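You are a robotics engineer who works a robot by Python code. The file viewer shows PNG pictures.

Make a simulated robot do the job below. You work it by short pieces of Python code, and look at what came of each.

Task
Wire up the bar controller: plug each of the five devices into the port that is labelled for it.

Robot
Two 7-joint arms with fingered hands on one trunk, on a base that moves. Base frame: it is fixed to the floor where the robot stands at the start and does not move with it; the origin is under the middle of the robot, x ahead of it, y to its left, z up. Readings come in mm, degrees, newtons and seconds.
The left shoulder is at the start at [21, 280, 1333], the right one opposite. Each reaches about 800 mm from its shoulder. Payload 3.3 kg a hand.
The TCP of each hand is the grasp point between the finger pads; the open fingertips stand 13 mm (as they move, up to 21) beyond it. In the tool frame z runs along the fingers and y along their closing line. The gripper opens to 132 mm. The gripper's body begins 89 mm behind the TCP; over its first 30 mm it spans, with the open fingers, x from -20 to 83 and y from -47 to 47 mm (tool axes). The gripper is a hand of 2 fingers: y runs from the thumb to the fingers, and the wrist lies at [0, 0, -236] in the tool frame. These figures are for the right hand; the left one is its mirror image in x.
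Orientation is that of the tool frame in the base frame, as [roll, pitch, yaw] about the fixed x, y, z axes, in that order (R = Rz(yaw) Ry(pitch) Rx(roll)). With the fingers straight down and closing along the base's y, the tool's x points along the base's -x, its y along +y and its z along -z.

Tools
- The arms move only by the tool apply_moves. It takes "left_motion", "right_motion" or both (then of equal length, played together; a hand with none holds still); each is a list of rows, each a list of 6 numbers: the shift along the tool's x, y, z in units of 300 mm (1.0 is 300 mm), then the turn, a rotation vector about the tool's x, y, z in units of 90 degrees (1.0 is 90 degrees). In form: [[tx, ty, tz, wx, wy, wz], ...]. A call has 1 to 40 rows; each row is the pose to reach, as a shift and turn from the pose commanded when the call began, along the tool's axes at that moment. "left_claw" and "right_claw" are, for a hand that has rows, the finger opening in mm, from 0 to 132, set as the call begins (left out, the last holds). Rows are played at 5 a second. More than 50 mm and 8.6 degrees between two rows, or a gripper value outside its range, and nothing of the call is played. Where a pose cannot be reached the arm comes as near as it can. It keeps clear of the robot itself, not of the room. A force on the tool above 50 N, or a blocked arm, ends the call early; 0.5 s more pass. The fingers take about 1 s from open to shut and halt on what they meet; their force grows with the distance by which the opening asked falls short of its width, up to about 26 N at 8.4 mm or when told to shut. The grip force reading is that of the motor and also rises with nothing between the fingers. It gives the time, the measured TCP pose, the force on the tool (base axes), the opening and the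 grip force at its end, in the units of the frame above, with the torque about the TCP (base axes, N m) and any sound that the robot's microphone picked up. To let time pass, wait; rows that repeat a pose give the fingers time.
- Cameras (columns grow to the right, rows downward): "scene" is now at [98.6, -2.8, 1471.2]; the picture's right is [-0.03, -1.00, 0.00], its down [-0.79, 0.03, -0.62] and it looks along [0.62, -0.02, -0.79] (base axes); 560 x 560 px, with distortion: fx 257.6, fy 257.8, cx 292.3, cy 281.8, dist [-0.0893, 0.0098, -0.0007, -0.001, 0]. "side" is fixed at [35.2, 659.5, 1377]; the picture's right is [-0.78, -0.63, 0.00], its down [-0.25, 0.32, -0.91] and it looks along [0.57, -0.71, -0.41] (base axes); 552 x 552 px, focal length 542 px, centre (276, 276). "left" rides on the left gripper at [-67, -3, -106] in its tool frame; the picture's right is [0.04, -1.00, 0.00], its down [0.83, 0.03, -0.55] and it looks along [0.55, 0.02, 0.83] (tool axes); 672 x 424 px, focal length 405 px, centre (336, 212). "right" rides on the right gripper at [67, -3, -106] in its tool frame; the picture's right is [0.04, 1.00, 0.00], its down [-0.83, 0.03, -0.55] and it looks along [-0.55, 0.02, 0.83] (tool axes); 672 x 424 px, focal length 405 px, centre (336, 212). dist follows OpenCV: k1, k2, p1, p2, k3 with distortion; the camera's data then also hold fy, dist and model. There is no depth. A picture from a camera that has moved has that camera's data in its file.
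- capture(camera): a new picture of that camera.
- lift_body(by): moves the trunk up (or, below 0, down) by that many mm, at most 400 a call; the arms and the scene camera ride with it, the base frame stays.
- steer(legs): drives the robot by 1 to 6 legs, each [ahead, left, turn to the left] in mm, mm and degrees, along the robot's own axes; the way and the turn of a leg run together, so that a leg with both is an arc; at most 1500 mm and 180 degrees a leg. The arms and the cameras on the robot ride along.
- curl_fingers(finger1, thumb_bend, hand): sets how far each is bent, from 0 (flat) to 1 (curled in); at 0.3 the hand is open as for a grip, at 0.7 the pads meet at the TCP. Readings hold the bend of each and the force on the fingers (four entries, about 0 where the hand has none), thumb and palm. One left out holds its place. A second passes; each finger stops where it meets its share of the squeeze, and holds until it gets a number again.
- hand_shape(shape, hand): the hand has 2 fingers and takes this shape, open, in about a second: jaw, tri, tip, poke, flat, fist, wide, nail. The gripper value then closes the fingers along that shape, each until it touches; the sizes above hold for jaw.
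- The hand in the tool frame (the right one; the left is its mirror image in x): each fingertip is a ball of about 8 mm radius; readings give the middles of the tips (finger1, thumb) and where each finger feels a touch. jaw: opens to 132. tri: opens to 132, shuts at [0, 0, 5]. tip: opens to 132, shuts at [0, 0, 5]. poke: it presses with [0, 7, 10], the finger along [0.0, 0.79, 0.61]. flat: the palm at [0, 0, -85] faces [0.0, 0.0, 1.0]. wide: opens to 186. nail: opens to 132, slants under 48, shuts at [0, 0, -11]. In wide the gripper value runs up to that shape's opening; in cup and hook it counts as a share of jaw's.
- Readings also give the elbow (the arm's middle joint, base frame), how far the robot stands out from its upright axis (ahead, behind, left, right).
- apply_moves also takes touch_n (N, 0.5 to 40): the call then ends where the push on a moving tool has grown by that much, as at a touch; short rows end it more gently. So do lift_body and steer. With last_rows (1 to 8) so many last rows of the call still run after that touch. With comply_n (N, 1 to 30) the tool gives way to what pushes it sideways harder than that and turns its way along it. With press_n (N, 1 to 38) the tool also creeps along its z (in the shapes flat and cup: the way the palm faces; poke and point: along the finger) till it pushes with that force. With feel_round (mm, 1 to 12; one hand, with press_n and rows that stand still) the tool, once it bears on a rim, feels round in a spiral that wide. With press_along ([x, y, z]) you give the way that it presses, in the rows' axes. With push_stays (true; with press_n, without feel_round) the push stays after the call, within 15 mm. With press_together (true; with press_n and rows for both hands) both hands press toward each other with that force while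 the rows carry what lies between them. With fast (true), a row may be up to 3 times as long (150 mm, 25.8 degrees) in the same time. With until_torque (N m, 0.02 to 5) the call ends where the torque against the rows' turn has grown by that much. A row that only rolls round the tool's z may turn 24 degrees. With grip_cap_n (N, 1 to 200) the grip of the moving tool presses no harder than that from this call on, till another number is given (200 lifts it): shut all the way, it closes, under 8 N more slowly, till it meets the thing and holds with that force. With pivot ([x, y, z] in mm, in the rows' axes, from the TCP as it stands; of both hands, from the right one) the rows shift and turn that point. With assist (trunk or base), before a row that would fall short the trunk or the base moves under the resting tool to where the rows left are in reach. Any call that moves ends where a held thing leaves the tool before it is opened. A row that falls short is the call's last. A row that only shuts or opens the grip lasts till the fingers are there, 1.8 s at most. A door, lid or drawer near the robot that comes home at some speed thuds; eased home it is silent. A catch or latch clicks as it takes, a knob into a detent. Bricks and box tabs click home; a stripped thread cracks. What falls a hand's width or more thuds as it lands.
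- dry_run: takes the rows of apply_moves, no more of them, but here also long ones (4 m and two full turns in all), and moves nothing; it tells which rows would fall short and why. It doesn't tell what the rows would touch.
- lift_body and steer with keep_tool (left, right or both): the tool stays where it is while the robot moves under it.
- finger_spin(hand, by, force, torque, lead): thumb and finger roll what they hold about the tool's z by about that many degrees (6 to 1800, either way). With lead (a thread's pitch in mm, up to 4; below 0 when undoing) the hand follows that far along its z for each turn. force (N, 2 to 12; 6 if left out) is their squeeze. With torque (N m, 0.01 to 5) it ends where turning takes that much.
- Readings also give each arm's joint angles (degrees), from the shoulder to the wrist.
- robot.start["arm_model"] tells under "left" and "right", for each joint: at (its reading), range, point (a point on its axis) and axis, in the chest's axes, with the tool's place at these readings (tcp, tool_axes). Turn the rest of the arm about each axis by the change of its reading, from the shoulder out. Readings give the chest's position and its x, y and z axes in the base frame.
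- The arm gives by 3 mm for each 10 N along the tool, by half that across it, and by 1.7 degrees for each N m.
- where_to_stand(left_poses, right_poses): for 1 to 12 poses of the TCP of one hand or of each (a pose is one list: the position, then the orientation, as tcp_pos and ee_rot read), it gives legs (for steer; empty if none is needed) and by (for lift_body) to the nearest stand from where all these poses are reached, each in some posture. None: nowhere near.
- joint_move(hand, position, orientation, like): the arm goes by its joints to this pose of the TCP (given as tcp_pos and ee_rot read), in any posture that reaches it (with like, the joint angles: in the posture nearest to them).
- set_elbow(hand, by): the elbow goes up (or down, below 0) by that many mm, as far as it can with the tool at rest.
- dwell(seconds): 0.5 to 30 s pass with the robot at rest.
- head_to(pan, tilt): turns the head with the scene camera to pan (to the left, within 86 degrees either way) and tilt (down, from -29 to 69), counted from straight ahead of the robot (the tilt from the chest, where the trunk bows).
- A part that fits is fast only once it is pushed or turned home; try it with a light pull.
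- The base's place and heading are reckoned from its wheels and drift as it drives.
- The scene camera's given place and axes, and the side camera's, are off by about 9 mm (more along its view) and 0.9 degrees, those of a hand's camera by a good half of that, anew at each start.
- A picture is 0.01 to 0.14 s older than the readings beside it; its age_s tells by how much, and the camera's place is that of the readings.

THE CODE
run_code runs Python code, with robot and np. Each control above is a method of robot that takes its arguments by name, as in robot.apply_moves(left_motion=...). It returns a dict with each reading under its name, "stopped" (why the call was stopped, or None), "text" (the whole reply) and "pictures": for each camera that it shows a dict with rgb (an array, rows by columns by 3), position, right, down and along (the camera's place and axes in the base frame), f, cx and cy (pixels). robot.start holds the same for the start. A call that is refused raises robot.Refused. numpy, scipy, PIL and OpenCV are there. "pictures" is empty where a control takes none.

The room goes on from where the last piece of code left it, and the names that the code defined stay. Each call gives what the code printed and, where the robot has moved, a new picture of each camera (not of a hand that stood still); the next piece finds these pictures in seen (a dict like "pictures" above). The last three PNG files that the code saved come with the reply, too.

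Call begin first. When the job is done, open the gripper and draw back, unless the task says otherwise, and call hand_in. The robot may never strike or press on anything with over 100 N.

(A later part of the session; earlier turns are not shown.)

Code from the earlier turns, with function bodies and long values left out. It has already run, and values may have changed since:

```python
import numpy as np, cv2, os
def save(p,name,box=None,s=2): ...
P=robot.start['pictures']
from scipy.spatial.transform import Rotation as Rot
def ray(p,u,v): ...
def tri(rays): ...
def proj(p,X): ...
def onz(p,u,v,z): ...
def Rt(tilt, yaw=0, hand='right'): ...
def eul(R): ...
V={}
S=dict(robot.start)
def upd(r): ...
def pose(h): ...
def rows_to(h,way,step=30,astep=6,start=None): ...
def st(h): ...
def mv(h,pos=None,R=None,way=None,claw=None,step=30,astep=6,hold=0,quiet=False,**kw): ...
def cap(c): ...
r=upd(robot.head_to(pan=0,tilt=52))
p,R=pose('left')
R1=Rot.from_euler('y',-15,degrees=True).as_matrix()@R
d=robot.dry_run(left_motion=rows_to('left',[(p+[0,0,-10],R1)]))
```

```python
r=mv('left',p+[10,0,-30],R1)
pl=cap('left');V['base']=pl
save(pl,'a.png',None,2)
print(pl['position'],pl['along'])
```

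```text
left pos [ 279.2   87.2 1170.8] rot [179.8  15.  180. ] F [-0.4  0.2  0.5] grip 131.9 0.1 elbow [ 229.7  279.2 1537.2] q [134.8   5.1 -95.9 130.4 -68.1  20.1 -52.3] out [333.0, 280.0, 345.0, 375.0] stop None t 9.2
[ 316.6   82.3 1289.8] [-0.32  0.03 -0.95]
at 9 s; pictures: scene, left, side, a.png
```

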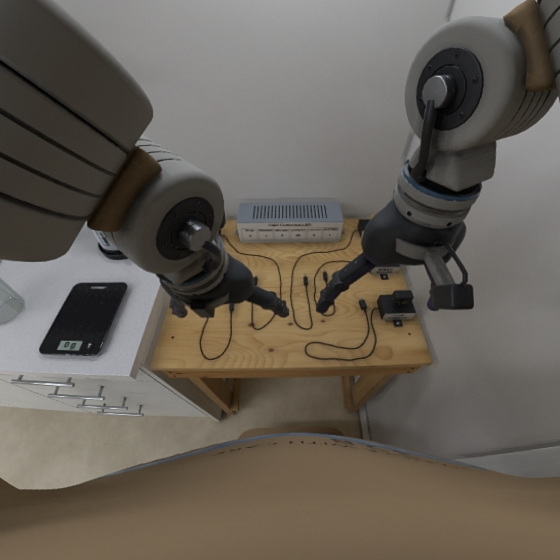

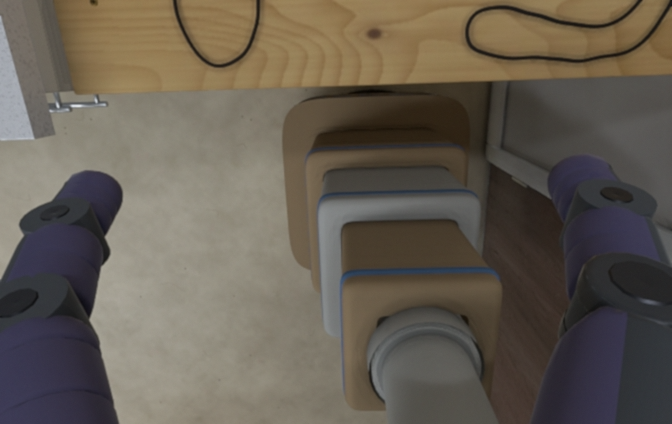

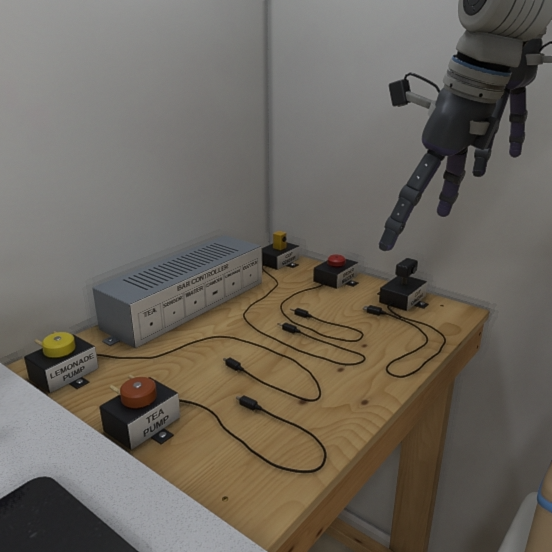

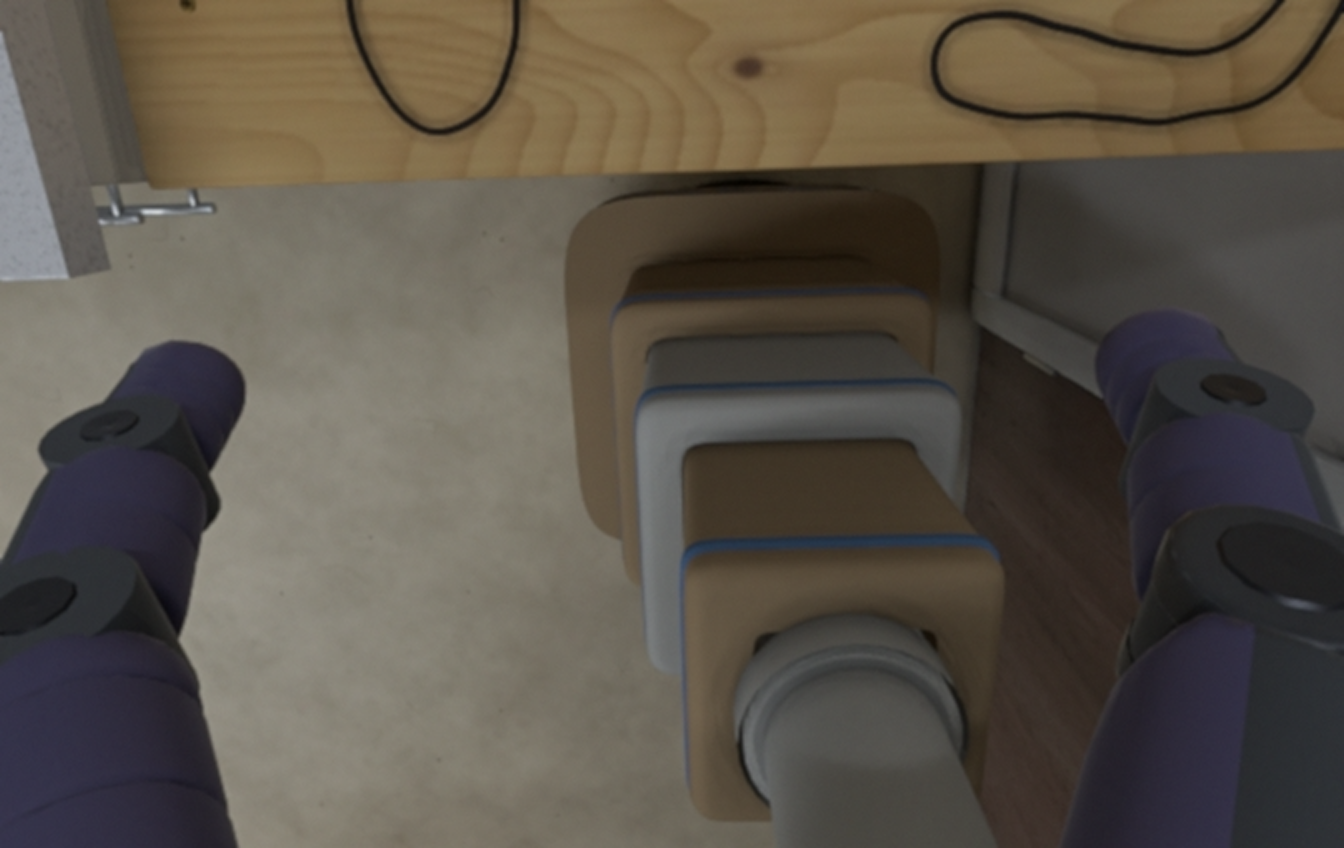

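```python
def symz(p,a,b):
    # find z at which two pixels are symmetric about y=-1
    best=None
    for z in np.arange(0,1200,2.):
        A=onz(p,a[0]/2,a[1]/2,z);B=onz(p,b[0]/2,b[1]/2,z)
        e=abs(A[1]+B[1]+2)
        if best is None or e<best[0]:best=(e,z,A,B)
    return best
for nm,a,b,f in [('base',(566,280),(940,270),(750,188)),('c1',(612,330),(934,320),(770,293)),('c2',(637,420),(960,410),(800,386)),('c3',(682,580),(1003,570),(840,543))]:
    e,z,A,B=symz(pl,a,b);print(nm,z,A,B,onz(pl,f[0]/2,f[1]/2,z))
print('skirt floor',onz(pl,972/2,315/2,0),onz(pl,980/2,170/2,0),'tableedge',onz(pl,155/2,188/2,872),onz(pl,1340/2,150/2,872))
print('wall corner', tri([ray(pl,1003/2,297/2),ray(P['left'],503,38)]))
print('counter corner',tri([ray(pl,68/2,277/2),ray(V['l'],664/2,584/2),ray(V['d'],266/2,582/2)]))
print('counter back',tri([ray(V['l'],992/2,468/2),ray(P['side'],0,363)]))
print('leg',onz(V['d'],470/2,655/2,0),onz(V['d'],482/2,650/2,0),onz(V['d'],686/2,650/2,0),onz(V['d'],698/2,652/2,0))
# inner wall corner
o1,d1=ray(P['side'],268,100);o2,d2=ray(P['scene'],436,15)
t=np.linalg.solve(np.array([d1[:2],-d2[:2]]).T,(o2-o1)[:2]);print('inner corner',o1+t[0]*d1,o2+t[1]*d2)
AM=robot.start['arm_model']
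def fk(h,q):
    m=AM[h];T=np.eye(4);pts=[]
    for i in range(7):
        a=np.array(m['axis'][i]);a/=np.linalg.norm(a);c=np.array(m['point'][i])
        pts.append(T[:3,:3]@c+T[:3,3])
        Rr=Rot.from_rotvec(a*np.radians(q[i]-m['at'][i])).as_matrix()
        M=np.eye(4);M[:3,:3]=Rr;M[:3,3]=c-Rr@c;T=T@M
    return T[:3,:3]@np.array(m['tcp'])+T[:3,3],T[:3,:3]@np.array(m['tool_axes']).T,np.array(pts)
for h in('left','right'):
    a,b,c=fk(h,S[h+'_joint angles']);C=np.array(S['chest axes']).T;c0=np.array(S['chest position'])
    print(C@a+c0,eul(C@b),C@c[3]+c0);st(h)
    a,b,c=fk(h,[0]*7);print(a,b,c)
```

```text
base 232.0 [163.1  240.99 232.  ] [ 158.35 -243.    232.  ] [269.28   0.81 232.  ]
c1 486.0 [148.15 160.44 486.  ] [ 146.85 -162.24  486.  ] [179.79   1.35 486.  ]
c2 680.0 [115.65 126.23 680.  ] [ 115.32 -128.17  680.  ] [139.27  -2.49 680.  ]
c3 874.0 [ 81.13  91.27 874.  ] [ 81.96 -92.91 874.  ] [102.1   0.7 874. ]
skirt floor [  50.17 -370.06    0.  ] [ 271.93 -364.52    0.  ] tableedge [309.15 347.05 872.  ] [ 304.79 -234.79  872.  ]
wall corner (array([ 139.19, -288.73,  323.65]), [3.03, 3.03])
counter corner (array([268.7 , 386.92, 886.45]), [4.21, 1.52, 5.32])
counter back (array([814.36, 373.89, 927.59]), [11.9, 11.9])
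leg [354.89 325.54   0.  ] [369.48 292.17   0.  ] [ 369.34 -289.05    0.  ] [ 363.35 -323.13    0.  ]
inner corner [ 868.32 -351.21 1241.56] [ 868.32 -351.21 1443.64]
[ 276.78   86.99 1172.02] [ 179.88   15.19 -179.96] [ 231.75  278.25 1535.78]
left pos [ 279.2   87.2 1170.8] rot [179.8  15.  180. ] F [-0.4  0.2  0.5] grip 131.9 0.1 elbow [ 229.7  279.2 1537.2] q [134.8   5.1 -95.9 130.4 -68.1  20.1 -52.3] out [333.0, 280.0, 345.0, 375.0] stop None t 9.2
[  18.56  280.33 -795.48] [[ 0.  1.  0.]
 [ 1. -0. -0.]
 [-0.  0. -1.]] [[  16.3   214.3     0.9 ]
 [  16.3   280.4     0.89]
 [  16.58  280.34  -86.49]
 [  45.48  280.28 -290.28]
 [  17.78  280.32 -488.33]
 [  17.95  280.36 -559.17]
 [  18.06  280.34 -614.17]]
[ 258.06 -112.24 1215.87] [ 179.93    0.1  -179.98] [ 149.41 -301.77 1594.52]
right pos [ 260.4 -112.4 1213.8] rot [180.   -0.1 180. ] F [0.3 0.  0.3] grip 132.0 0.0 elbow [ 149.9 -300.9 1593.9] q [ 157.1    9.  -121.7  123.4  -35.7   45.3  118.2] out [333.0, 280.0, 345.0, 375.0] stop None t 9.2
[  18.27 -280.33 -795.21] [[-0.  1.  0.]
 [ 1.  0. -0.]
 [-0.  0. -1.]] [[  16.3  -214.      1.  ]
 [  16.3  -280.1     1.01]
 [  16.48 -280.05  -86.34]
 [  45.3  -280.08 -290.05]
 [  17.47 -280.15 -488.12]
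 [  17.66 -280.21 -558.9 ]
 [  17.81 -280.23 -613.9 ]]
at 9 s; pictures: none, as the robot has not moved
```

```python
from scipy.optimize import least_squares
def chest(): return np.array(S['chest position'],float),np.array(S['chest axes'],float).T
def ik(h,pos,R,c0,C,q0,elb=None,w=0.0):
    lo,hi=np.array(AM[h]['range']).T
    pc=C.T@(np.array(pos)-c0);Rc=C.T@R
    def f(q):
        a,b,c=fk(h,q)
        e=[a-pc,200*Rot.from_matrix(b.T@Rc).as_rotvec(),0.001*(q-q0)]
        if elb is not None:e.append(w*(C@c[3]+c0-elb))
        return np.concatenate(e)
    s=least_squares(f,np.clip(q0,lo+2.1,hi-2.1),bounds=(lo+2,hi-2))
    a,b,c=fk(h,s.x)
    return s.x,np.linalg.norm(s.fun[:6]),C@c[3]+c0
c0=np.array([175,20,1280.]);C=np.eye(3)
T=[('buz',[582,-102,878],0,'right'),('BUZ',[722,-130,904],0,'right'),('cam',[474,-195,878],12,'right'),('CAM',[722,-25,904],0,'right'),('lem',[570,106,878],-20,'right'),('LEM',[722,-77,904],0,'right'),
('lem',[570,106,878],-20,'left'),('LEM',[722,-77,904],0,'left'),('sen',[565,-43,878],0,'left'),('SEN',[722,81,904],0,'left'),('tea',[482,166,878],-10,'left'),('TEA',[722,134,904],0,'left')]
for tilt in (0,30):
  for nm,pos,yaw,h in T:
    sg=1 if h=='left' else -1
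    out=[]
    for elb in ([200,sg*100+20,900],[250,sg*500+20,1200]):
        best=None
        for q7 in (-90,90):
            q,e,el=ik(h,pos,Rt(tilt,yaw,h),c0,C,np.array([20,0,0,70,0,40,q7]),np.array(elb),0.01)
            if best is None or e<best[1]-0.5:best=(q,e,el)
        out.append(best)
    print(tilt,nm,h,*[f"| {np.round(q)} e{e:.0f} el{np.round(el)}" for q,e,el in out])
```

```text
0 buz right | [  26.  -14.  -10.   83.  -20. -113.  -56.] e0 el[ 339. -185. 1040.] | [  28.   -7.  -29.   83.   20. -113.  -80.] e0 el[ 350. -211. 1040.]
0 BUZ right | [ 68. -13.  -5.  14.   1. -83. -77.] e1 el[ 464. -192. 1201.] | [ 69. -13.  -5.  12.  -1. -82. -75.] e1 el[ 466. -193. 1206.]
0 cam right | [  -2.    0.  -13.  122.   -0. -113.  -89.] e28 el[ 207. -256.  989.] | [  -2.    1.  -13.  122.    0. -113.  -89.] e28 el[ 208. -257.  989.]
0 CAM right | [ 68. -21. -10.  13.  -7. -78. -60.] e23 el[ 452. -151. 1205.] | [ 68. -21. -10.  13.  -8. -78. -60.] e23 el[ 452. -151. 1205.]
0 lem right | [ 73. -21. -87.  42. -75. -17.  79.] e38 el[ 442. -129. 1207.] | [ 73. -21. -87.  42. -75. -17.  79.] e38 el[ 443. -129. 1208.]
0 LEM right | [ 69. -18.  -7.  12.   0. -80. -71.] e11 el[ 459. -168. 1208.] | [ 69. -18.  -7.  12.  -0. -79. -71.] e11 el[ 459. -168. 1209.]
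0 lem left | [  25.  -18.  -11.   81.  -28. -113.  -65.] e0 el[ 336.  206. 1045.] | [  30.   -9.  -37.   81.   29. -113. -101.] e0 el[ 353.  238. 1045.]
0 LEM left | [ 61. -21. -29.  27. -43. -62. -12.] e88 el[ 438.  183. 1175.] | [ 61. -21. -29.  27. -43. -62. -12.] e88 el[ 438.  183. 1175.]
0 sen left | [  28.  -21.  -44.   73.   11. -100.  -53.] e38 el[ 336.  178. 1058.] | [  28.  -21.  -44.   73.   11. -100.  -53.] e38 el[ 336.  178. 1058.]
0 SEN left | [ 68. -21.  -8.  12.  -0. -78. -67.] e19 el[ 453.  192. 1209.] | [ 69. -21.  -8.  12.  -0. -78. -67.] e19 el[ 453.  192. 1209.]
0 tea left | [   4.   -2.  -25.  114.   -0. -113.  -75.] e26 el[237. 279. 993.] | [   4.   -2.  -25.  114.    0. -113.  -75.] e26 el[237. 280. 993.]
0 TEA left | [ 69. -16.  -6.  12.   0. -80. -73.] e7 el[ 462.  216. 1207.] | [ 69. -16.  -6.  12.  -0. -80. -72.] e7 el[ 462.  216. 1208.]
30 buz right | [ 18.  -2. -21. 101. -82. -96.  12.] e0 el[ 307. -241. 1013.] | [ 22.  15. -59. 108.  29. -92. -59.] e0 el[ 314. -310. 1020.]
30 BUZ right | [  33.  -18.  -17.   71.   58.  -71. -129.] e0 el[ 365. -164. 1067.] | [ 58.  13. -58.  69. -66. -56.  24.] e0 el[ 446. -304. 1143.]
30 cam right | [-20. -21.  16. 136. -50. -84. -77.] e0 el[ 124. -163. 1013.] | [ 22.  40. -87. 136.  82. -85. -95.] e0 el[ 283. -426. 1058.]
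30 CAM right | [ 39. -21. -32.  57.  43. -71. -95.] e0 el[ 377. -142. 1088.] | [ 50.  -5. -45.  58. -39. -73.  -9.] e0 el[ 425. -212. 1112.]
30 lem right | [ 38. -21. -71.  64.  -4. -93.   3.] e15 el[ 362. -131. 1082.] | [ 38. -21. -71.  64.  -4. -93.   3.] e15 el[ 362. -131. 1082.]
30 LEM right | [  35.  -20.  -24.   64.   54.  -70. -116.] e0 el[ 369. -149. 1077.] | [ 54.   3. -48.  63. -58. -67.  11.] e0 el[ 438. -256. 1124.]
30 lem left | [  17.   -1.  -53.  103.   82.  -86. -138.] e0 el[ 292.  271. 1008.] | [  9.   5. -40. 110.  14. -86. -82.] e0 el[261. 307. 997.]
30 LEM left | [ 56. -21. -58.  39. -23. -61.  -8.] e34 el[ 418.  174. 1146.] | [ 56. -21. -58.  39. -24. -61.  -8.] e34 el[ 418.  174. 1146.]
30 sen left | [ 32. -21. -77.  68.  61. -87. -73.] e0 el[ 335.  170. 1061.] | [ 35. -13. -69.  78.  -5. -91. -15.] e0 el[ 358.  211. 1058.]
30 SEN left | [  37.  -21.  -30.   59.   48.  -71. -103.] e0 el[ 374.  183. 1084.] | [ 50.  -3. -45.  60. -44. -72.  -4.] e0 el[ 428.  265. 1112.]
30 tea left | [ -9.  -8.  -5. 128. -82. -95. -17.] e0 el[177. 257. 992.] | [ 29.  34. -88. 130.  40. -92. -51.] e0 el[ 318.  438. 1056.]
30 TEA left | [  35.  -20.  -21.   67.   56.  -70. -121.] e0 el[ 367.  193. 1073.] | [ 56.   7. -52.  65. -62. -63.  17.] e0 el[ 443.  312. 1131.]
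at 9 s; pictures: none, as the robot has not moved
```

```python
for zc in (1280,1200):
  c0=np.array([175,20,zc])
  for nm,pos,yaw,h in T:
    tilt=30
    sg=1 if h=='left' else -1
    out=[]
    for elb in ([350,sg*150+20,1600],):
        best=None
        for q7 in (-90,0,90):
            q,e,el=ik(h,pos,Rt(tilt,yaw,h),c0,C,np.array([110,0,-130,70,0,0,q7]),np.array(elb),0.01)
            if best is None or e<best[1]-0.5:best=(q,e,el)
        out.append(best)
    print(zc,nm,h,*[f"| {np.round(q)} e{e:.0f} el{np.round(el)}" for q,e,el in out])
```

```text
1280 buz right | [ 33.  12. -78. 101.  82. -96. -94.] e0 el[ 357. -291. 1042.]
1280 BUZ right | [ 101.   -1. -145.   77.  -33.   -9.   84.] e0 el[ 481. -239. 1312.]
1280 cam right | [  94.   18. -145.  136.  -44.  -62.   89.] e0 el[ 473. -337. 1278.]
1280 CAM right | [  96.  -19. -145.   58.  -39.    1.   90.] e0 el[ 462. -150. 1285.]
1280 lem right | [ 38. -21. -71.  64.  -4. -93.   4.] e15 el[ 362. -131. 1082.]
1280 LEM right | [  99.  -10. -145.   70.  -36.   -4.   88.] e0 el[ 475. -193. 1303.]
1280 lem left | [ 102.   -6. -145.  109.  -31.  -34.   86.] e0 el[ 478.  256. 1321.]
1280 LEM left | [ 56. -21. -58.  39. -24. -61.  -8.] e34 el[ 418.  174. 1147.]
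1280 sen left | [ 58. -21. -81.  59. -79. -65.  68.] e0 el[ 417.  170. 1149.]
1280 SEN left | [  97.  -16. -145.   62.  -38.   -1.   90.] e0 el[ 467.  203. 1292.]
1280 tea left | [  98.  -11. -145.  129.  -55.  -51.  125.] e0 el[ 474.  229. 1300.]
1280 TEA left | [ 100.   -7. -145.   72.  -35.   -6.   87.] e0 el[ 478.  248. 1307.]
1200 buz right | [  50.   18.  -86.  115.   70. -113.  -72.] e0 el[ 413. -322. 1020.]
1200 BUZ right | [ 114.   -0. -145.   86.  -35.   -2.   88.] e0 el[ 466. -242. 1300.]
1200 cam right | [ 115.   14. -145.  142.  -42.  -42.   97.] e25 el[ 459. -317. 1303.]
1200 CAM right | [ 111.  -19. -145.   69.  -38.    8.   96.] e0 el[ 452. -152. 1276.]
1200 lem right | [ 86. -21. -97.  72. -82. -29. 109.] e51 el[ 452. -130. 1179.]
1200 LEM right | [ 113.  -10. -145.   79.  -36.    2.   93.] e0 el[ 462. -195. 1292.]
1200 lem left | [ 121.   -8. -145.  119.  -28.  -25.   94.] e0 el[ 448.  242. 1329.]
1200 LEM left | [ 62. -21. -49.  46. -38. -71.  -1.] e31 el[ 433.  176. 1092.]
1200 sen left | [  51.  -21.  -91.   73.   80. -112.  -79.] e0 el[ 396.  170. 1038.]
1200 SEN left | [ 112.  -16. -145.   72.  -37.    6.   95.] e0 el[ 456.  205. 1282.]
1200 tea left | [ 124.  -19. -145.  142.  -40.  -41.  131.] e0 el[ 427.  189. 1333.]
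1200 TEA left | [ 114.   -7. -145.   81.  -36.    1.   92.] e0 el[ 464.  250. 1295.]
at 9 s; pictures: none, as the robot has not moved
```

```python
r=upd(robot.steer(legs=[[-100,0,0],[0,290,0]]))
print(r['stopped'],S['robot x, y, heading'],S['chest position']);st('left');st('right')
c0,C=chest()
for h,sg in(('right',-1),('left',1)):
    pos=c0*[1,1,0]+[480,sg*200,1120]
    q,e,el=ik(h,pos,Rt(60,0,h),c0,C,np.array([0,0,-20,110,0,-60,-70]),c0+[50,sg*270,-300],0.01)
    print(h,pos,q,e,el)
```

```text
None [-103.4, 294.9, -0.3] [-95.7, 288.7, 1331.6]
left pos [ 178.   374.2 1169.5] rot [179.7  15.  179.9] F [ 0.4  0.  -0.1] grip 131.9 0.1 elbow [ 132.1  568.3 1535.9] q [134.8   4.9 -95.9 130.3 -68.1  20.1 -52.2] out [333.0, 293.0, 342.0, 378.0] stop None t 12.1
right pos [ 158.   174.7 1213.5] rot [179.9  -0.1 179.9] F [-0.2 -0.4  0.4] grip 132.0 0.0 elbow [  44.8  -13.1 1593.7] q [ 157.2    9.1 -121.7  123.5  -35.7   45.3  118.2] out [333.0, 293.0, 342.0, 378.0] stop None t 12.1
right [ 384.3   88.7 1120. ] [ 22.17  -0.17  -2.77 128.27 -81.75 -91.76  -6.32] 0.0243453878532196 [  54.84   10.86 1072.58]
left [ 384.3  488.7 1120. ] [ 21.84  -0.34  -2.37 128.59 -81.92 -91.84  -6.28] 0.024122448217127307 [  55.04  566.09 1072.52]
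at 12 s; pictures: scene, right, left, side
```

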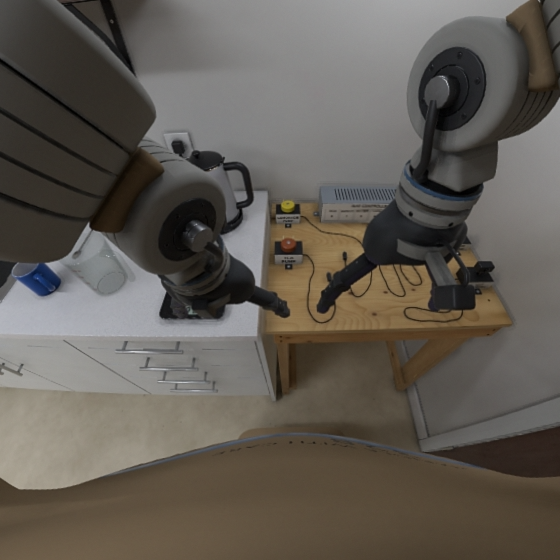

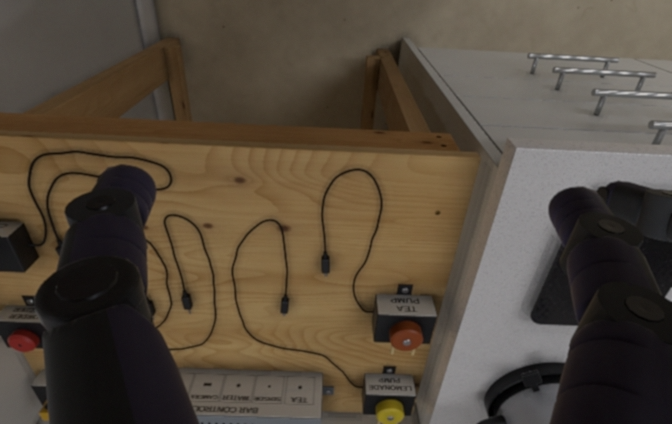

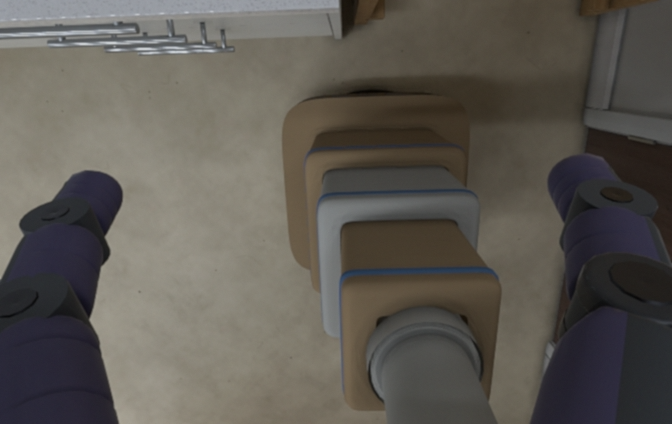

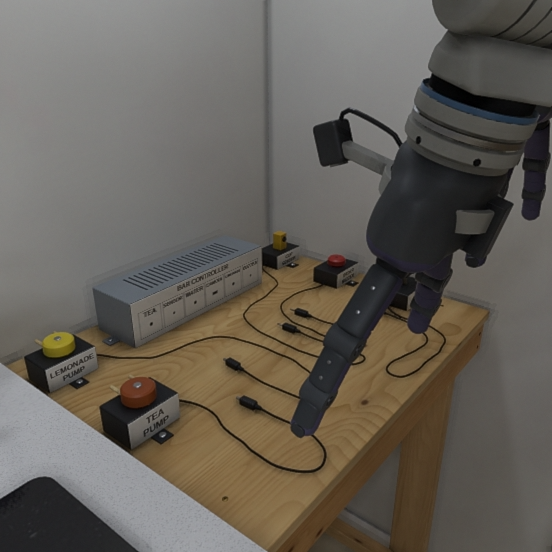

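```python
def ik2(h,pos,R,c0,C,q0,w):
    lo,hi=np.array(AM[h]['range']).T
    pc=C.T@(np.array(pos)-c0);Rc=C.T@R
    def f(q):
        a,b,c=fk(h,q)
        return np.concatenate([a-pc,200*Rot.from_matrix(b.T@Rc).as_rotvec(),np.array(w)*(q-q0)])
    s=least_squares(f,np.clip(q0,lo+2.1,hi-2.1),bounds=(lo+2,hi-2))
    a,b,c=fk(h,s.x)
    return s.x,np.linalg.norm(s.fun[:6]),C@c[3]+c0
QN=np.array([15,-5,-20,100,0,-70,-70.]);WN=[0,0,0,0,.02,0,0]
for h,sg in(('right',-1),('left',1)):
    pos=c0*[1,1,0]+[490,sg*170,1090]
    q,e,el=ik2(h,pos,Rt(55,0,h),c0,C,QN,WN)
    print(h,pos,q,e,el)
    if h=='right':
        try:
            r=upd(robot.joint_move(hand=h,position=list(pos),orientation=list(eul(Rt(55,0,h))),like=list(q)));st(h)
        except robot.Refused as ex: print('refused',ex)
```

```text
right [ 394.3  118.7 1090. ] [ 35.27  27.03 -51.48 122.41  -0.   -89.2  -33.85] 3.9094620669268703e-13 [  88.69 -104.13 1121.45]
right pos [ 395.9  117.5 1088.7] rot [-179.7   55.  -179.6] F [0.  0.5 0.6] grip 132.1 0.1 elbow [  84.9 -104.1 1120. ] q [ 34.7  27.1 -50.4 122.6  -1.7 -88.8 -33.2] out [515.0, 293.0, 343.0, 465.0] stop None t 16.8
left [ 394.3  458.7 1090. ] [ 35.26  27.39 -51.67 122.67  -0.   -89.3  -33.26] 1.0399362367792504e-11 [  90.43  683.12 1122.96]
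at 17 s; pictures: scene, right, side
```

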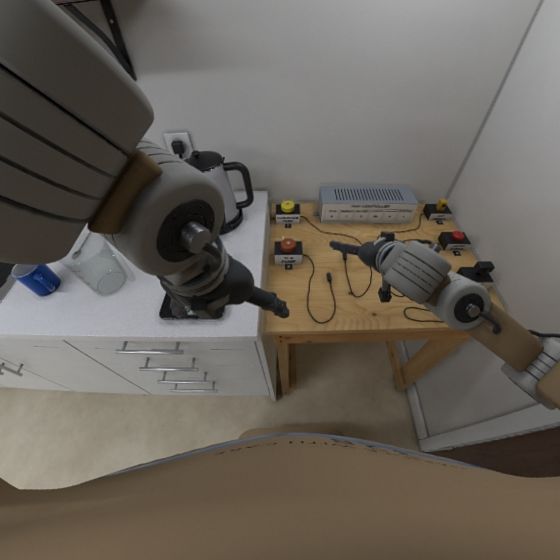

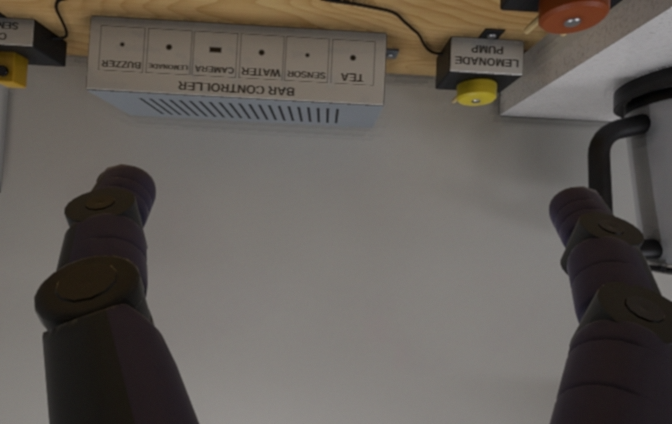

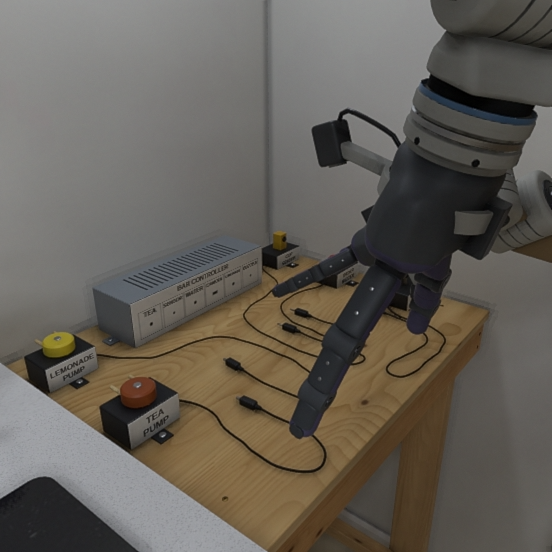

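```python
for tilt in (30,40):
 for zc in (1260,1330,1400,1460):
  c0_=np.array([175,20,zc])
  for nm,pos,yaw,h in T[:6]:
    out=[]
    for q5 in (-45,0,45):
        q0=QN.copy();q0[4]=q5
        q,e,el=ik2(h,pos,Rt(tilt,yaw,h),c0_,np.eye(3),q0,WN)
        out.append((q,e,el))
    print(tilt,zc,nm,*[f"| q2 {q[1]:.0f} q5 {q[4]:.0f} q6 {q[5]:.0f} e{e:.0f} el{np.round(el)}" for q,e,el in out])
```

```text
30 1260 buz | q2 2 q5 -45 q6 -97 e0 el[ 289. -260.  985.] | q2 12 q5 0 q6 -95 e0 el[ 303. -300.  994.] | q2 15 q5 45 q6 -97 e0 el[ 339. -313. 1014.]
30 1260 BUZ | q2 2 q5 -45 q6 -83 e0 el[ 393. -260. 1049.] | q2 -1 q5 0 q6 -86 e0 el[ 370. -242. 1030.] | q2 -8 q5 45 q6 -83 e0 el[ 372. -207. 1037.]
30 1260 cam | q2 -21 q5 -35 q6 -88 e0 el[ 120. -161.  995.] | q2 8 q5 0 q6 -89 e0 el[ 120. -293.  979.] | q2 38 q5 45 q6 -88 e0 el[ 218. -422. 1019.]
30 1260 CAM | q2 -6 q5 -45 q6 -76 e0 el[ 430. -210. 1099.] | q2 -10 q5 -0 q6 -82 e0 el[ 397. -193. 1064.] | q2 -20 q5 45 q6 -76 e0 el[ 383. -145. 1072.]
30 1260 lem | q2 -21 q5 -1 q6 -97 e15 el[ 364. -131. 1064.] | q2 -21 q5 -1 q6 -97 e15 el[ 364. -131. 1064.] | q2 -21 q5 -1 q6 -97 e15 el[ 364. -131. 1064.]
30 1260 LEM | q2 -1 q5 -45 q6 -81 e0 el[ 412. -240. 1070.] | q2 -5 q5 0 q6 -84 e0 el[ 384. -221. 1045.] | q2 -13 q5 45 q6 -81 e0 el[ 379. -181. 1051.]
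30 1330 buz | q2 16 q5 -45 q6 -80 e0 el[ 334. -321. 1083.] | q2 15 q5 0 q6 -82 e0 el[ 299. -316. 1065.] | q2 9 q5 45 q6 -80 e0 el[ 285. -281. 1055.]
30 1330 BUZ | q2 11 q5 -45 q6 -61 e0 el[ 415. -297. 1146.] | q2 -0 q5 -0 q6 -72 e0 el[ 360. -246. 1093.] | q2 -20 q5 45 q6 -61 e0 el[ 351. -156. 1109.]
30 1330 cam | q2 50 q5 -32 q6 -68 e0 el[ 298. -465. 1152.] | q2 14 q5 -0 q6 -72 e0 el[ 109. -321. 1057.] | q2 -21 q5 28 q6 -70 e0 el[ 103. -154. 1073.]
30 1330 CAM | q2 -6 q5 -45 q6 -50 e0 el[ 445. -203. 1197.] | q2 -10 q5 -0 q6 -69 e0 el[ 391. -191. 1129.] | q2 -21 q5 32 q6 -62 e0 el[ 371. -143. 1132.]
30 1330 lem | q2 -21 q5 -7 q6 -84 e19 el[ 358. -130. 1128.] | q2 -21 q5 -7 q6 -84 e19 el[ 358. -130. 1128.] | q2 -21 q5 -7 q6 -84 e19 el[ 357. -130. 1128.]
30 1330 LEM | q2 4 q5 -45 q6 -58 e0 el[ 434. -257. 1168.] | q2 -4 q5 0 q6 -71 e0 el[ 377. -224. 1108.] | q2 -21 q5 42 q6 -61 e0 el[ 357. -148. 1118.]
30 1400 buz | q2 10 q5 -42 q6 -50 e0 el[ 447. -285. 1262.] | q2 16 q5 0 q6 -68 e0 el[ 310. -317. 1140.] | q2 -19 q5 42 q6 -50 e0 el[ 217. -156. 1129.]
30 1400 BUZ | q2 7 q5 -37 q6 -30 e0 el[ 450. -269. 1265.] | q2 -1 q5 0 q6 -57 e0 el[ 364. -240. 1166.] | q2 -21 q5 31 q6 -46 e0 el[ 352. -157. 1180.]
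30 1400 cam | q2 -21 q5 -1 q6 -57 e0 el[ 102. -160. 1141.] | q2 -15 q5 0 q6 -57 e0 el[  96. -184. 1135.] | q2 45 q5 6 q6 -59 e0 el[ 259. -448. 1187.]
30 1400 CAM | q2 -19 q5 -24 q6 -35 e0 el[ 417. -141. 1258.] | q2 -16 q5 -0 q6 -49 e0 el[ 398. -161. 1220.] | q2 -21 q5 15 q6 -45 e0 el[ 390. -142. 1222.]
30 1400 lem | q2 -21 q5 -6 q6 -69 e32 el[ 348. -130. 1191.] | q2 -21 q5 -6 q6 -69 e32 el[ 348. -130. 1191.] | q2 -21 q5 -6 q6 -69 e32 el[ 348. -130. 1191.]
30 1400 LEM | q2 -6 q5 -38 q6 -22 e0 el[ 448. -203. 1272.] | q2 -6 q5 -0 q6 -55 e0 el[ 382. -211. 1184.] | q2 -21 q5 29 q6 -45 e0 el[ 365. -151. 1192.]
30 1460 buz | q2 -2 q5 -29 q6 -38 e0 el[ 441. -231. 1311.] | q2 13 q5 0 q6 -56 e0 el[ 326. -300. 1204.] | q2 -19 q5 29 q6 -38 e0 el[ 230. -158. 1189.]
30 1460 BUZ | q2 -8 q5 -23 q6 -19 e0 el[ 417. -193. 1287.] | q2 -6 q5 -0 q6 -37 e0 el[ 389. -212. 1251.] | q2 -18 q5 23 q6 -19 e0 el[ 408. -179. 1282.]
30 1460 cam | q2 -21 q5 -5 q6 -45 e0 el[ 120. -162. 1195.] | q2 -1 q5 0 q6 -45 e0 el[ 109. -252. 1181.] | q2 39 q5 12 q6 -51 e0 el[ 322. -422. 1256.]
30 1460 CAM | q2 -18 q5 -0 q6 -32 e25 el[ 394. -148. 1283.] | q2 -18 q5 -0 q6 -32 e25 el[ 394. -148. 1283.] | q2 -18 q5 -0 q6 -32 e25 el[ 394. -148. 1283.]
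30 1460 lem | q2 -21 q5 -3 q6 -56 e51 el[ 337. -129. 1244.] | q2 -21 q5 -3 q6 -56 e51 el[ 337. -129. 1243.] | q2 -21 q5 -3 q6 -56 e51 el[ 337. -129. 1243.]
30 1460 LEM | q2 -15 q5 -0 q6 -31 e9 el[ 401. -168. 1280.] | q2 -15 q5 -0 q6 -31 e9 el[ 401. -168. 1279.] | q2 -15 q5 0 q6 -31 e9 el[ 401. -168. 1279.]
40 1260 buz | q2 19 q5 -45 q6 -90 e0 el[ 332. -333. 1015.] | q2 24 q5 0 q6 -89 e0 el[ 343. -356. 1030.] | q2 23 q5 45 q6 -90 e0 el[ 368. -349. 1045.]
40 1260 BUZ | q2 16 q5 -45 q6 -71 e0 el[ 400. -319. 1065.] | q2 7 q5 0 q6 -77 e0 el[ 356. -281. 1020.] | q2 -7 q5 45 q6 -71 e0 el[ 339. -210. 1014.]
40 1260 cam | q2 38 q5 -45 q6 -80 e0 el[ 423. -423. 1188.] | q2 -5 q5 0 q6 -69 e0 el[  62. -234. 1000.] | q2 16 q5 45 q6 -69 e0 el[ 100. -324.  990.]
40 1260 CAM | q2 1 q5 -45 q6 -69 e0 el[ 439. -242. 1106.] | q2 -2 q5 0 q6 -77 e0 el[ 396. -229. 1054.] | q2 -14 q5 45 q6 -69 e0 el[ 364. -168. 1043.]
40 1260 lem | q2 -21 q5 -1 q6 -97 e15 el[ 371. -130. 1071.] | q2 -21 q5 -0 q6 -97 e15 el[ 371. -130. 1071.] | q2 -21 q5 -0 q6 -97 e15 el[ 371. -130. 1071.]
40 1260 LEM | q2 9 q5 -45 q6 -72 e0 el[ 423. -285. 1084.] | q2 4 q5 0 q6 -78 e0 el[ 378. -261. 1036.] | q2 -9 q5 45 q6 -71 e0 el[ 354. -198. 1026.]
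40 1330 buz | q2 20 q5 -45 q6 -74 e0 el[ 416. -335. 1160.] | q2 25 q5 0 q6 -77 e0 el[ 365. -358. 1117.] | q2 -21 q5 48 q6 -46 e0 el[ 181. -145. 1062.]
40 1330 BUZ | q2 16 q5 -38 q6 -44 e0 el[ 461. -314. 1231.] | q2 10 q5 0 q6 -64 e0 el[ 353. -291. 1089.] | q2 -21 q5 36 q6 -51 e0 el[ 311. -152. 1087.]
40 1330 cam | q2 -21 q5 -19 q6 -54 e0 el[  67. -161. 1085.] | q2 3 q5 0 q6 -54 e0 el[  59. -269. 1070.] | q2 47 q5 45 q6 -58 e0 el[ 226. -454. 1115.]
40 1330 CAM | q2 -8 q5 -44 q6 -35 e0 el[ 463. -193. 1244.] | q2 -2 q5 0 q6 -64 e0 el[ 392. -225. 1121.] | q2 -21 q5 39 q6 -50 e0 el[ 341. -142. 1109.]
40 1330 lem | q2 -21 q5 -1 q6 -85 e22 el[ 359. -129. 1130.] | q2 -21 q5 -1 q6 -85 e22 el[ 359. -129. 1130.] | q2 -21 q5 -1 q6 -85 e22 el[ 359. -129. 1130.]
40 1330 LEM | q2 4 q5 -42 q6 -41 e0 el[ 469. -255. 1240.] | q2 5 q5 0 q6 -65 e0 el[ 377. -265. 1105.] | q2 -21 q5 40 q6 -49 e0 el[ 322. -147. 1095.]
40 1400 buz | q2 -6 q5 -38 q6 -53 e0 el[ 458. -214. 1291.] | q2 20 q5 0 q6 -67 e0 el[ 386. -332. 1195.] | q2 4 q5 39 q6 -49 e0 el[ 231. -258. 1111.]
40 1400 BUZ | q2 5 q5 -25 q6 -33 e0 el[ 461. -262. 1288.] | q2 10 q5 0 q6 -50 e0 el[ 365. -286. 1167.] | q2 -21 q5 24 q6 -36 e0 el[ 316. -156. 1158.]
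40 1400 cam | q2 -21 q5 -18 q6 -41 e0 el[  81. -162. 1148.] | q2 4 q5 0 q6 -40 e0 el[  70. -274. 1135.] | q2 43 q5 45 q6 -52 e0 el[ 295. -440. 1195.]
40 1400 CAM | q2 -21 q5 -33 q6 -18 e0 el[ 423. -141. 1268.] | q2 -8 q5 -0 q6 -48 e0 el[ 392. -194. 1199.] | q2 -21 q5 27 q6 -36 e0 el[ 358. -142. 1192.]
40 1400 lem | q2 -21 q5 2 q6 -71 e37 el[ 344. -129. 1188.] | q2 -21 q5 2 q6 -71 e37 el[ 344. -129. 1188.] | q2 -21 q5 2 q6 -71 e37 el[ 344. -129. 1188.]
40 1400 LEM | q2 -7 q5 -30 q6 -28 e0 el[ 454. -204. 1284.] | q2 3 q5 0 q6 -50 e0 el[ 384. -247. 1181.] | q2 -21 q5 28 q6 -34 e0 el[ 331. -150. 1169.]
40 1460 buz | q2 -5 q5 -24 q6 -51 e0 el[ 430. -221. 1297.] | q2 11 q5 0 q6 -57 e0 el[ 389. -291. 1248.] | q2 2 q5 31 q6 -38 e0 el[ 243. -247. 1173.]
40 1460 BUZ | q2 -7 q5 -18 q6 -20 e0 el[ 429. -211. 1298.] | q2 3 q5 0 q6 -34 e0 el[ 383. -248. 1240.] | q2 -20 q5 18 q6 -18 e0 el[ 351. -167. 1234.]
40 1460 cam | q2 -21 q5 -19 q6 -31 e0 el[ 105. -165. 1198.] | q2 4 q5 0 q6 -28 e0 el[  92. -273. 1186.] | q2 29 q5 43 q6 -54 e0 el[ 361. -384. 1258.]
40 1460 CAM | q2 -18 q5 -0 q6 -27 e19 el[ 382. -146. 1271.] | q2 -18 q5 -0 q6 -27 e19 el[ 382. -146. 1271.] | q2 -18 q5 -0 q6 -27 e19 el[ 382. -146. 1271.]
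40 1460 lem | q2 -21 q5 3 q6 -58 e58 el[ 331. -130. 1239.] | q2 -21 q5 3 q6 -58 e58 el[ 331. -130. 1239.] | q2 -21 q5 3 q6 -58 e58 el[ 331. -130. 1239.]
40 1460 LEM | q2 -13 q5 -1 q6 -25 e1 el[ 388. -166. 1266.] | q2 -14 q5 -0 q6 -25 e1 el[ 388. -165. 1266.] | q2 -14 q5 1 q6 -25 e1 el[ 387. -165. 1266.]
at 17 s; pictures: none, as the robot has not moved
```

```python
r=upd(robot.lift_body(by=100));st('right');st('left')
c0,C=chest();print(c0)
h='left'
pos=c0*[1,1,0]+[430,190,1120]
q,e,el=ik2(h,pos,Rt(45,0,h),c0,C,QN,WN);print(q,e,el)
try:
    r=upd(robot.joint_move(hand=h,position=list(pos),orientation=list(eul(Rt(45,0,h))),like=list(q)));st(h)
except robot.Refused as ex: print('refused',ex)
h='right'
mv(h,c0*[1,1,0]+[430,-200,1050],Rt(45,0,h))
r=upd(robot.set_elbow(hand=h,by=-60));st(h);print(r['text'][:200])
```

```text
right pos [ 396.   117.5 1187.7] rot [-179.8   55.  -179.7] F [-0.1  0.1  0.5] grip 132.1 0.0 elbow [  79.7  -95.  1207.8] q [ 31.8  24.5 -43.6 122.7 -14.5 -89.2 -27. ] out [515.0, 293.0, 342.0, 455.0] stop None t 18.6
left pos [ 178.5  375.3 1270.1] rot [179.8  14.9 179.9] F [-0.4  0.  -0.1] grip 131.9 0.1 elbow [ 160.1  564.8 1594.8] q [123.4   4.8 -84.3 129.7 -83.6  18.6 -53.2] out [515.0, 293.0, 342.0, 455.0] stop None t 18.6
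[ -96.7  289.5 1431. ]
[ 19.71  28.38 -45.05 127.46  -0.   -90.2  -38.29] 2.4334153322769438e-12 [  29.    690.47 1188.57]
left pos [ 332.7  480.5 1120.1] rot [179.8 -44.8   0.1] F [ 0.1 -0.1 -0.5] grip 131.9 0.0 elbow [  25.3  687.8 1186.1] q [ 19.   28.2 -43.9 128.1  -2.3 -90.3 -37. ] out [515.0, 293.0, 472.0, 453.0] stop None t 21.8
right pos [ 331.8   89.9 1051.5] rot [-179.8   45.1  179.7] F [-0.1 -0.2 -1. ] grip 132.1 0.0 elbow [  65.4 -159.7 1239.8] q [ 35.2  40.2 -71.4 118.9  -9.8 -77.7  -4.5] out [451.0, 293.0, 472.0, 515.0] stop None t 24.1
right pos [ 333.1   91.7 1051.4] rot [179.6  45.1 179.7] F [-0.2  0.2 -0.5] grip 132.1 0.0 elbow [  16.3 -110.6 1185.5] q [ 19.3  29.2 -64.7 117.   50.8 -74.6 -72.1] out [451.0, 293.0, 473.0, 468.0] stop None t 25.7
time: 25.7
left_tcp_pos: [332.9, 480.3, 1120.2]
left_ee_rot: [179.8, -45.0, -0.1]
left_wrist_force: [-0.9, 1.1, 1.5]
left_torque: [-0.05, 0.04, -0.02]
left_grip_width: 131.9
left_gripper_force: 0.1
le
at 26 s; pictures: scene, right, left, side
```

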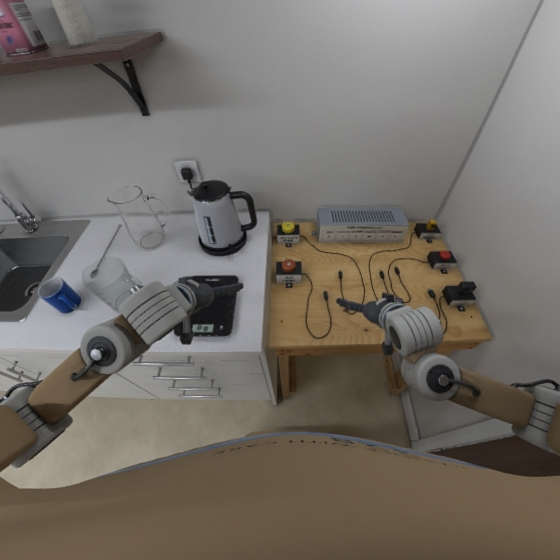

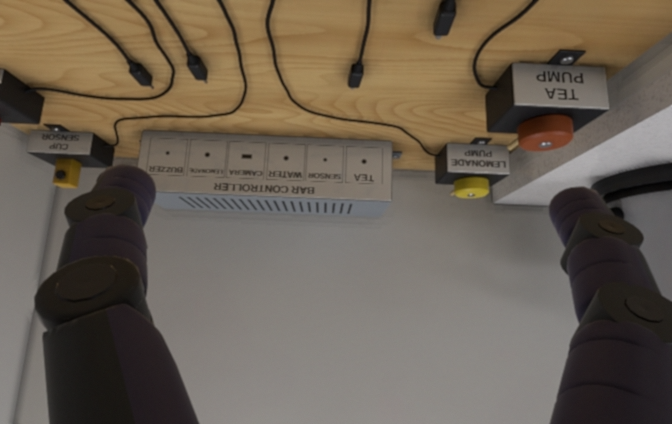

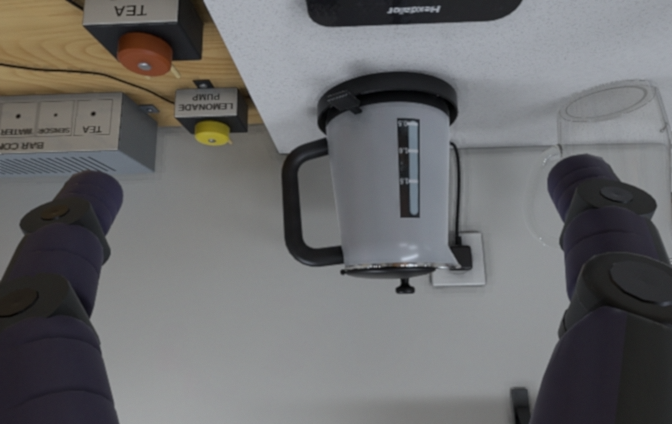

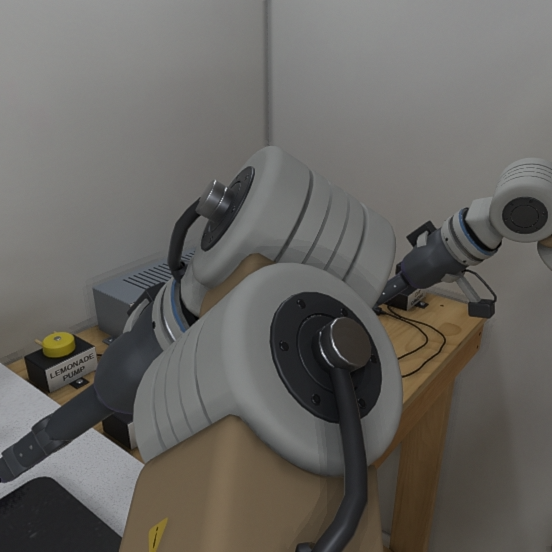

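```python
h='right'
pos=c0*[1,1,0]+[430,-200,1030]
q,e,el=ik(h,pos,Rt(45,0,h),c0,C,np.array([0,-10,0,110,60,-50,-120.]),c0+[50,-240,-290],0.02);print(q,e,el)
r=upd(robot.joint_move(hand=h,position=list(pos),orientation=list(eul(Rt(45,0,h))),like=list(q)));st(h)
for rel,t in [([430,-200,1030],45),([480,-160,1030],35),([550,-150,1030],30),([550,-50,1030],30),([480,-120,1020],30),([410,-130,1020],30)]:
    mv(h,c0*[1,1,0]+rel,Rt(t,0,h),hold=2);print('   elbow rel',np.array(S['right_elbow'])-c0)
```

```text
[  -4.46   -3.91  -24.29  113.09   43.77  -59.43 -116.06] 0.027221131288082717 [ -78.21   41.05 1140.95]
right pos [ 333.4   89.4 1029.2] rot [-179.9   45.  -179.9] F [0.4 0.2 1.5] grip 132.1 0.0 elbow [ -80.6   43.5 1145.5] q [  -5.    -4.1  -23.8  113.5   43.   -59.2 -116.1] out [452.0, 293.0, 473.0, 335.0] stop None t 27.9
right pos [ 333.3   90.4 1031.2] rot [-179.9   45.  -180. ] F [-0.4  1.3 -0.2] grip 132.1 0.1 elbow [ -81.    41.1 1140.8] q [  -4.9   -4.1  -24.   113.5   43.4  -59.2 -116.3] out [452.0, 293.0, 473.0, 335.0] stop None t 28.6
   elbow rel [  15.7 -248.4 -290.2]
right pos [ 383.3  129.7 1029.6] rot [179.7  35.1 179.9] F [ 0.3  0.2 -1.2] grip 132.1 0.0 elbow [  17.    63.4 1162. ] q [  15.5   -7.6  -30.1   94.5   59.6  -71.6 -121.4] out [501.0, 293.0, 474.0, 337.0] stop None t 29.8
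   elbow rel [ 113.7 -226.1 -269. ]
right pos [ 453.4  138.7 1030.7] rot [-179.6   30.  -179.6] F [ 0.  -0.8 -0.1] grip 132.1 0.1 elbow [  81.3   55.5 1195.1] q [ 29.9  -6.8 -24.6  74.6  26.9 -75.8 -91.9] out [570.0, 293.0, 474.0, 337.0] stop None t 31.6
   elbow rel [ 178.  -234.  -235.9]
right pos [ 455.   240.1 1029.3] rot [179.6  29.9 179.7] F [-0.8  0.   0.9] grip 132.1 0.0 elbow [ 116.2   75.8 1230.3] q [ 40.2  -9.4 -40.1  60.2   1.2 -73.8 -50. ] out [572.0, 293.0, 474.0, 339.0] stop None t 33.7
   elbow rel [ 212.9 -213.7 -200.7]
right pos [ 381.8  167.5 1021.5] rot [-179.8   30.  -180. ] F [-0.7 -0.9  0.1] grip 132.1 0.0 elbow [  56.4    0.4 1175.3] q [ 23.8   5.3 -39.3  92.2  -0.1 -83.9 -50.5] out [499.0, 293.0, 473.0, 353.0] stop None t 35.2
   elbow rel [ 153.1 -289.1 -255.7]
right pos [ 312.5  162.1 1019. ] rot [-179.9   30.1  179.9] F [0.1 0.6 0. ] grip 132.1 0.0 elbow [  25.2  -39.7 1165.1] q [ 17.9  14.3 -48.5 107.9   2.7 -89.2 -42.8] out [451.0, 293.0, 473.0, 396.0] stop None t 36.3
   elbow rel [ 121.9 -329.2 -265.9]
at 36 s; pictures: scene, right, side
```

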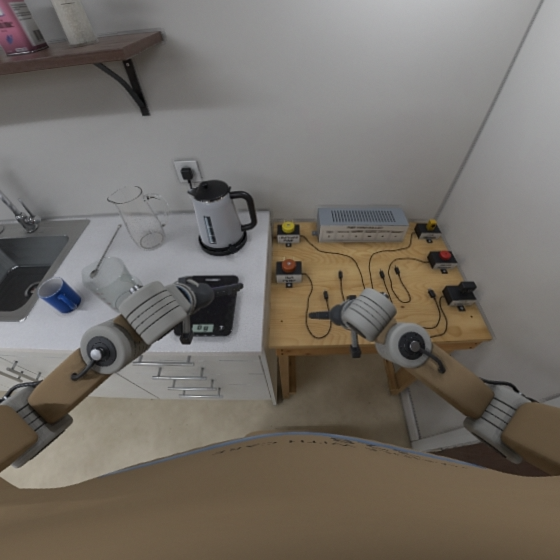

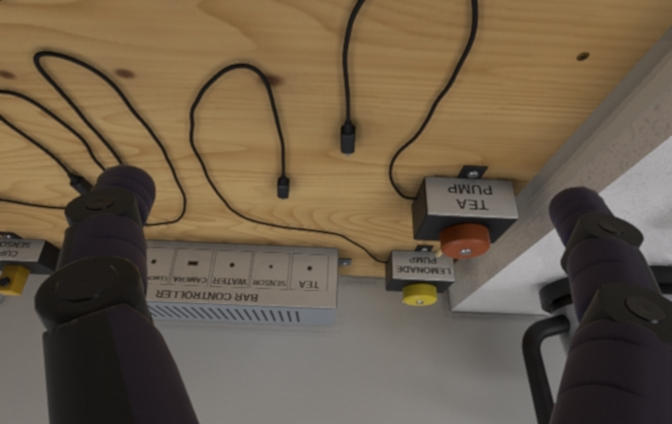

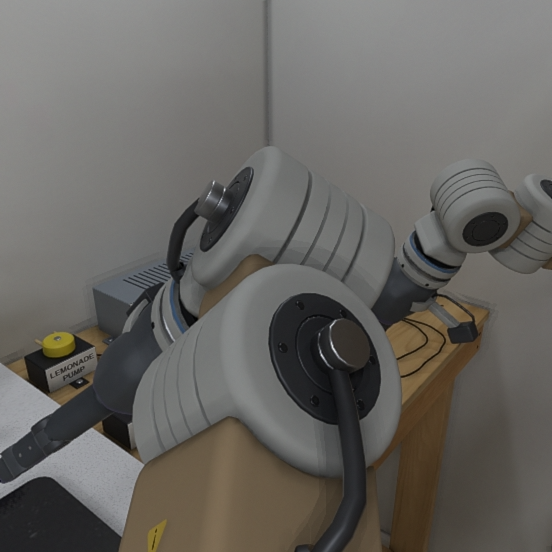

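```python
h='right'
pos=c0*[1,1,0]+[430,-200,1040]
q,e,el=ik(h,pos,Rt(45,0,h),c0,C,np.array([0,-10,0,110,60,-50,-120.]),c0+[50,-240,-290],0.02);print(q,e,el)
r=upd(robot.joint_move(hand=h,position=list(pos),orientation=list(eul(Rt(45,0,h))),like=list(q)));st(h)
if S['stands out'][3]<350:
    r=upd(robot.steer(legs=[[0,-268,0],[100,0,0]]));print(r['stopped'],S['robot x, y, heading'],S['chest position'],S['chest axes']);st('right');st('left')
ps=cap('scene');save(ps,'a.png',(100,150,460,480),3)
```

```text
[  -3.23   -4.03  -25.67  114.55   48.87  -61.08 -120.2 ] 0.024368528274070843 [ -72.26   42.28 1141.21]
right pos [ 332.7   89.3 1040. ] rot [-179.8   45.  -179.8] F [ 0.  -0.2 -0.8] grip 132.1 0.1 elbow [ -71.5   27.  1142.2] q [  -2.9   -1.5  -27.7  115.    49.4  -61.8 -117.6] out [452.0, 293.0, 472.0, 338.0] stop None t 38.1
None [-2.6, 18.6, -0.6] [-1.1, 22.1, 1431.1] [[1.0, -0.0051, -0.0013], [0.0051, 1.0, -0.0002], [0.0013, 0.0002, 1.0]]
right pos [ 428.5 -180.2 1041.3] rot [-179.9   45.2 -179.9] F [-0.1  0.7 -0.4] grip 132.1 0.0 elbow [  24.2 -237.2 1140.2] q [  -3.    -1.4  -28.2  115.3   50.4  -61.6 -118.2] out [449.0, 293.0, 473.0, 339.0] stop None t 41.1
left pos [ 430.5  210.4 1120.4] rot [179.9 -45.1  -0.4] F [ 0.8  0.6 -0.3] grip 131.9 0.1 elbow [ 123.4  426.1 1190.1] q [ 19.2  28.4 -44.2 128.3  -2.5 -90.5 -36.6] out [449.0, 293.0, 473.0, 339.0] stop None t 41.1
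at 41 s; pictures: scene, right, left, side, a.png
```

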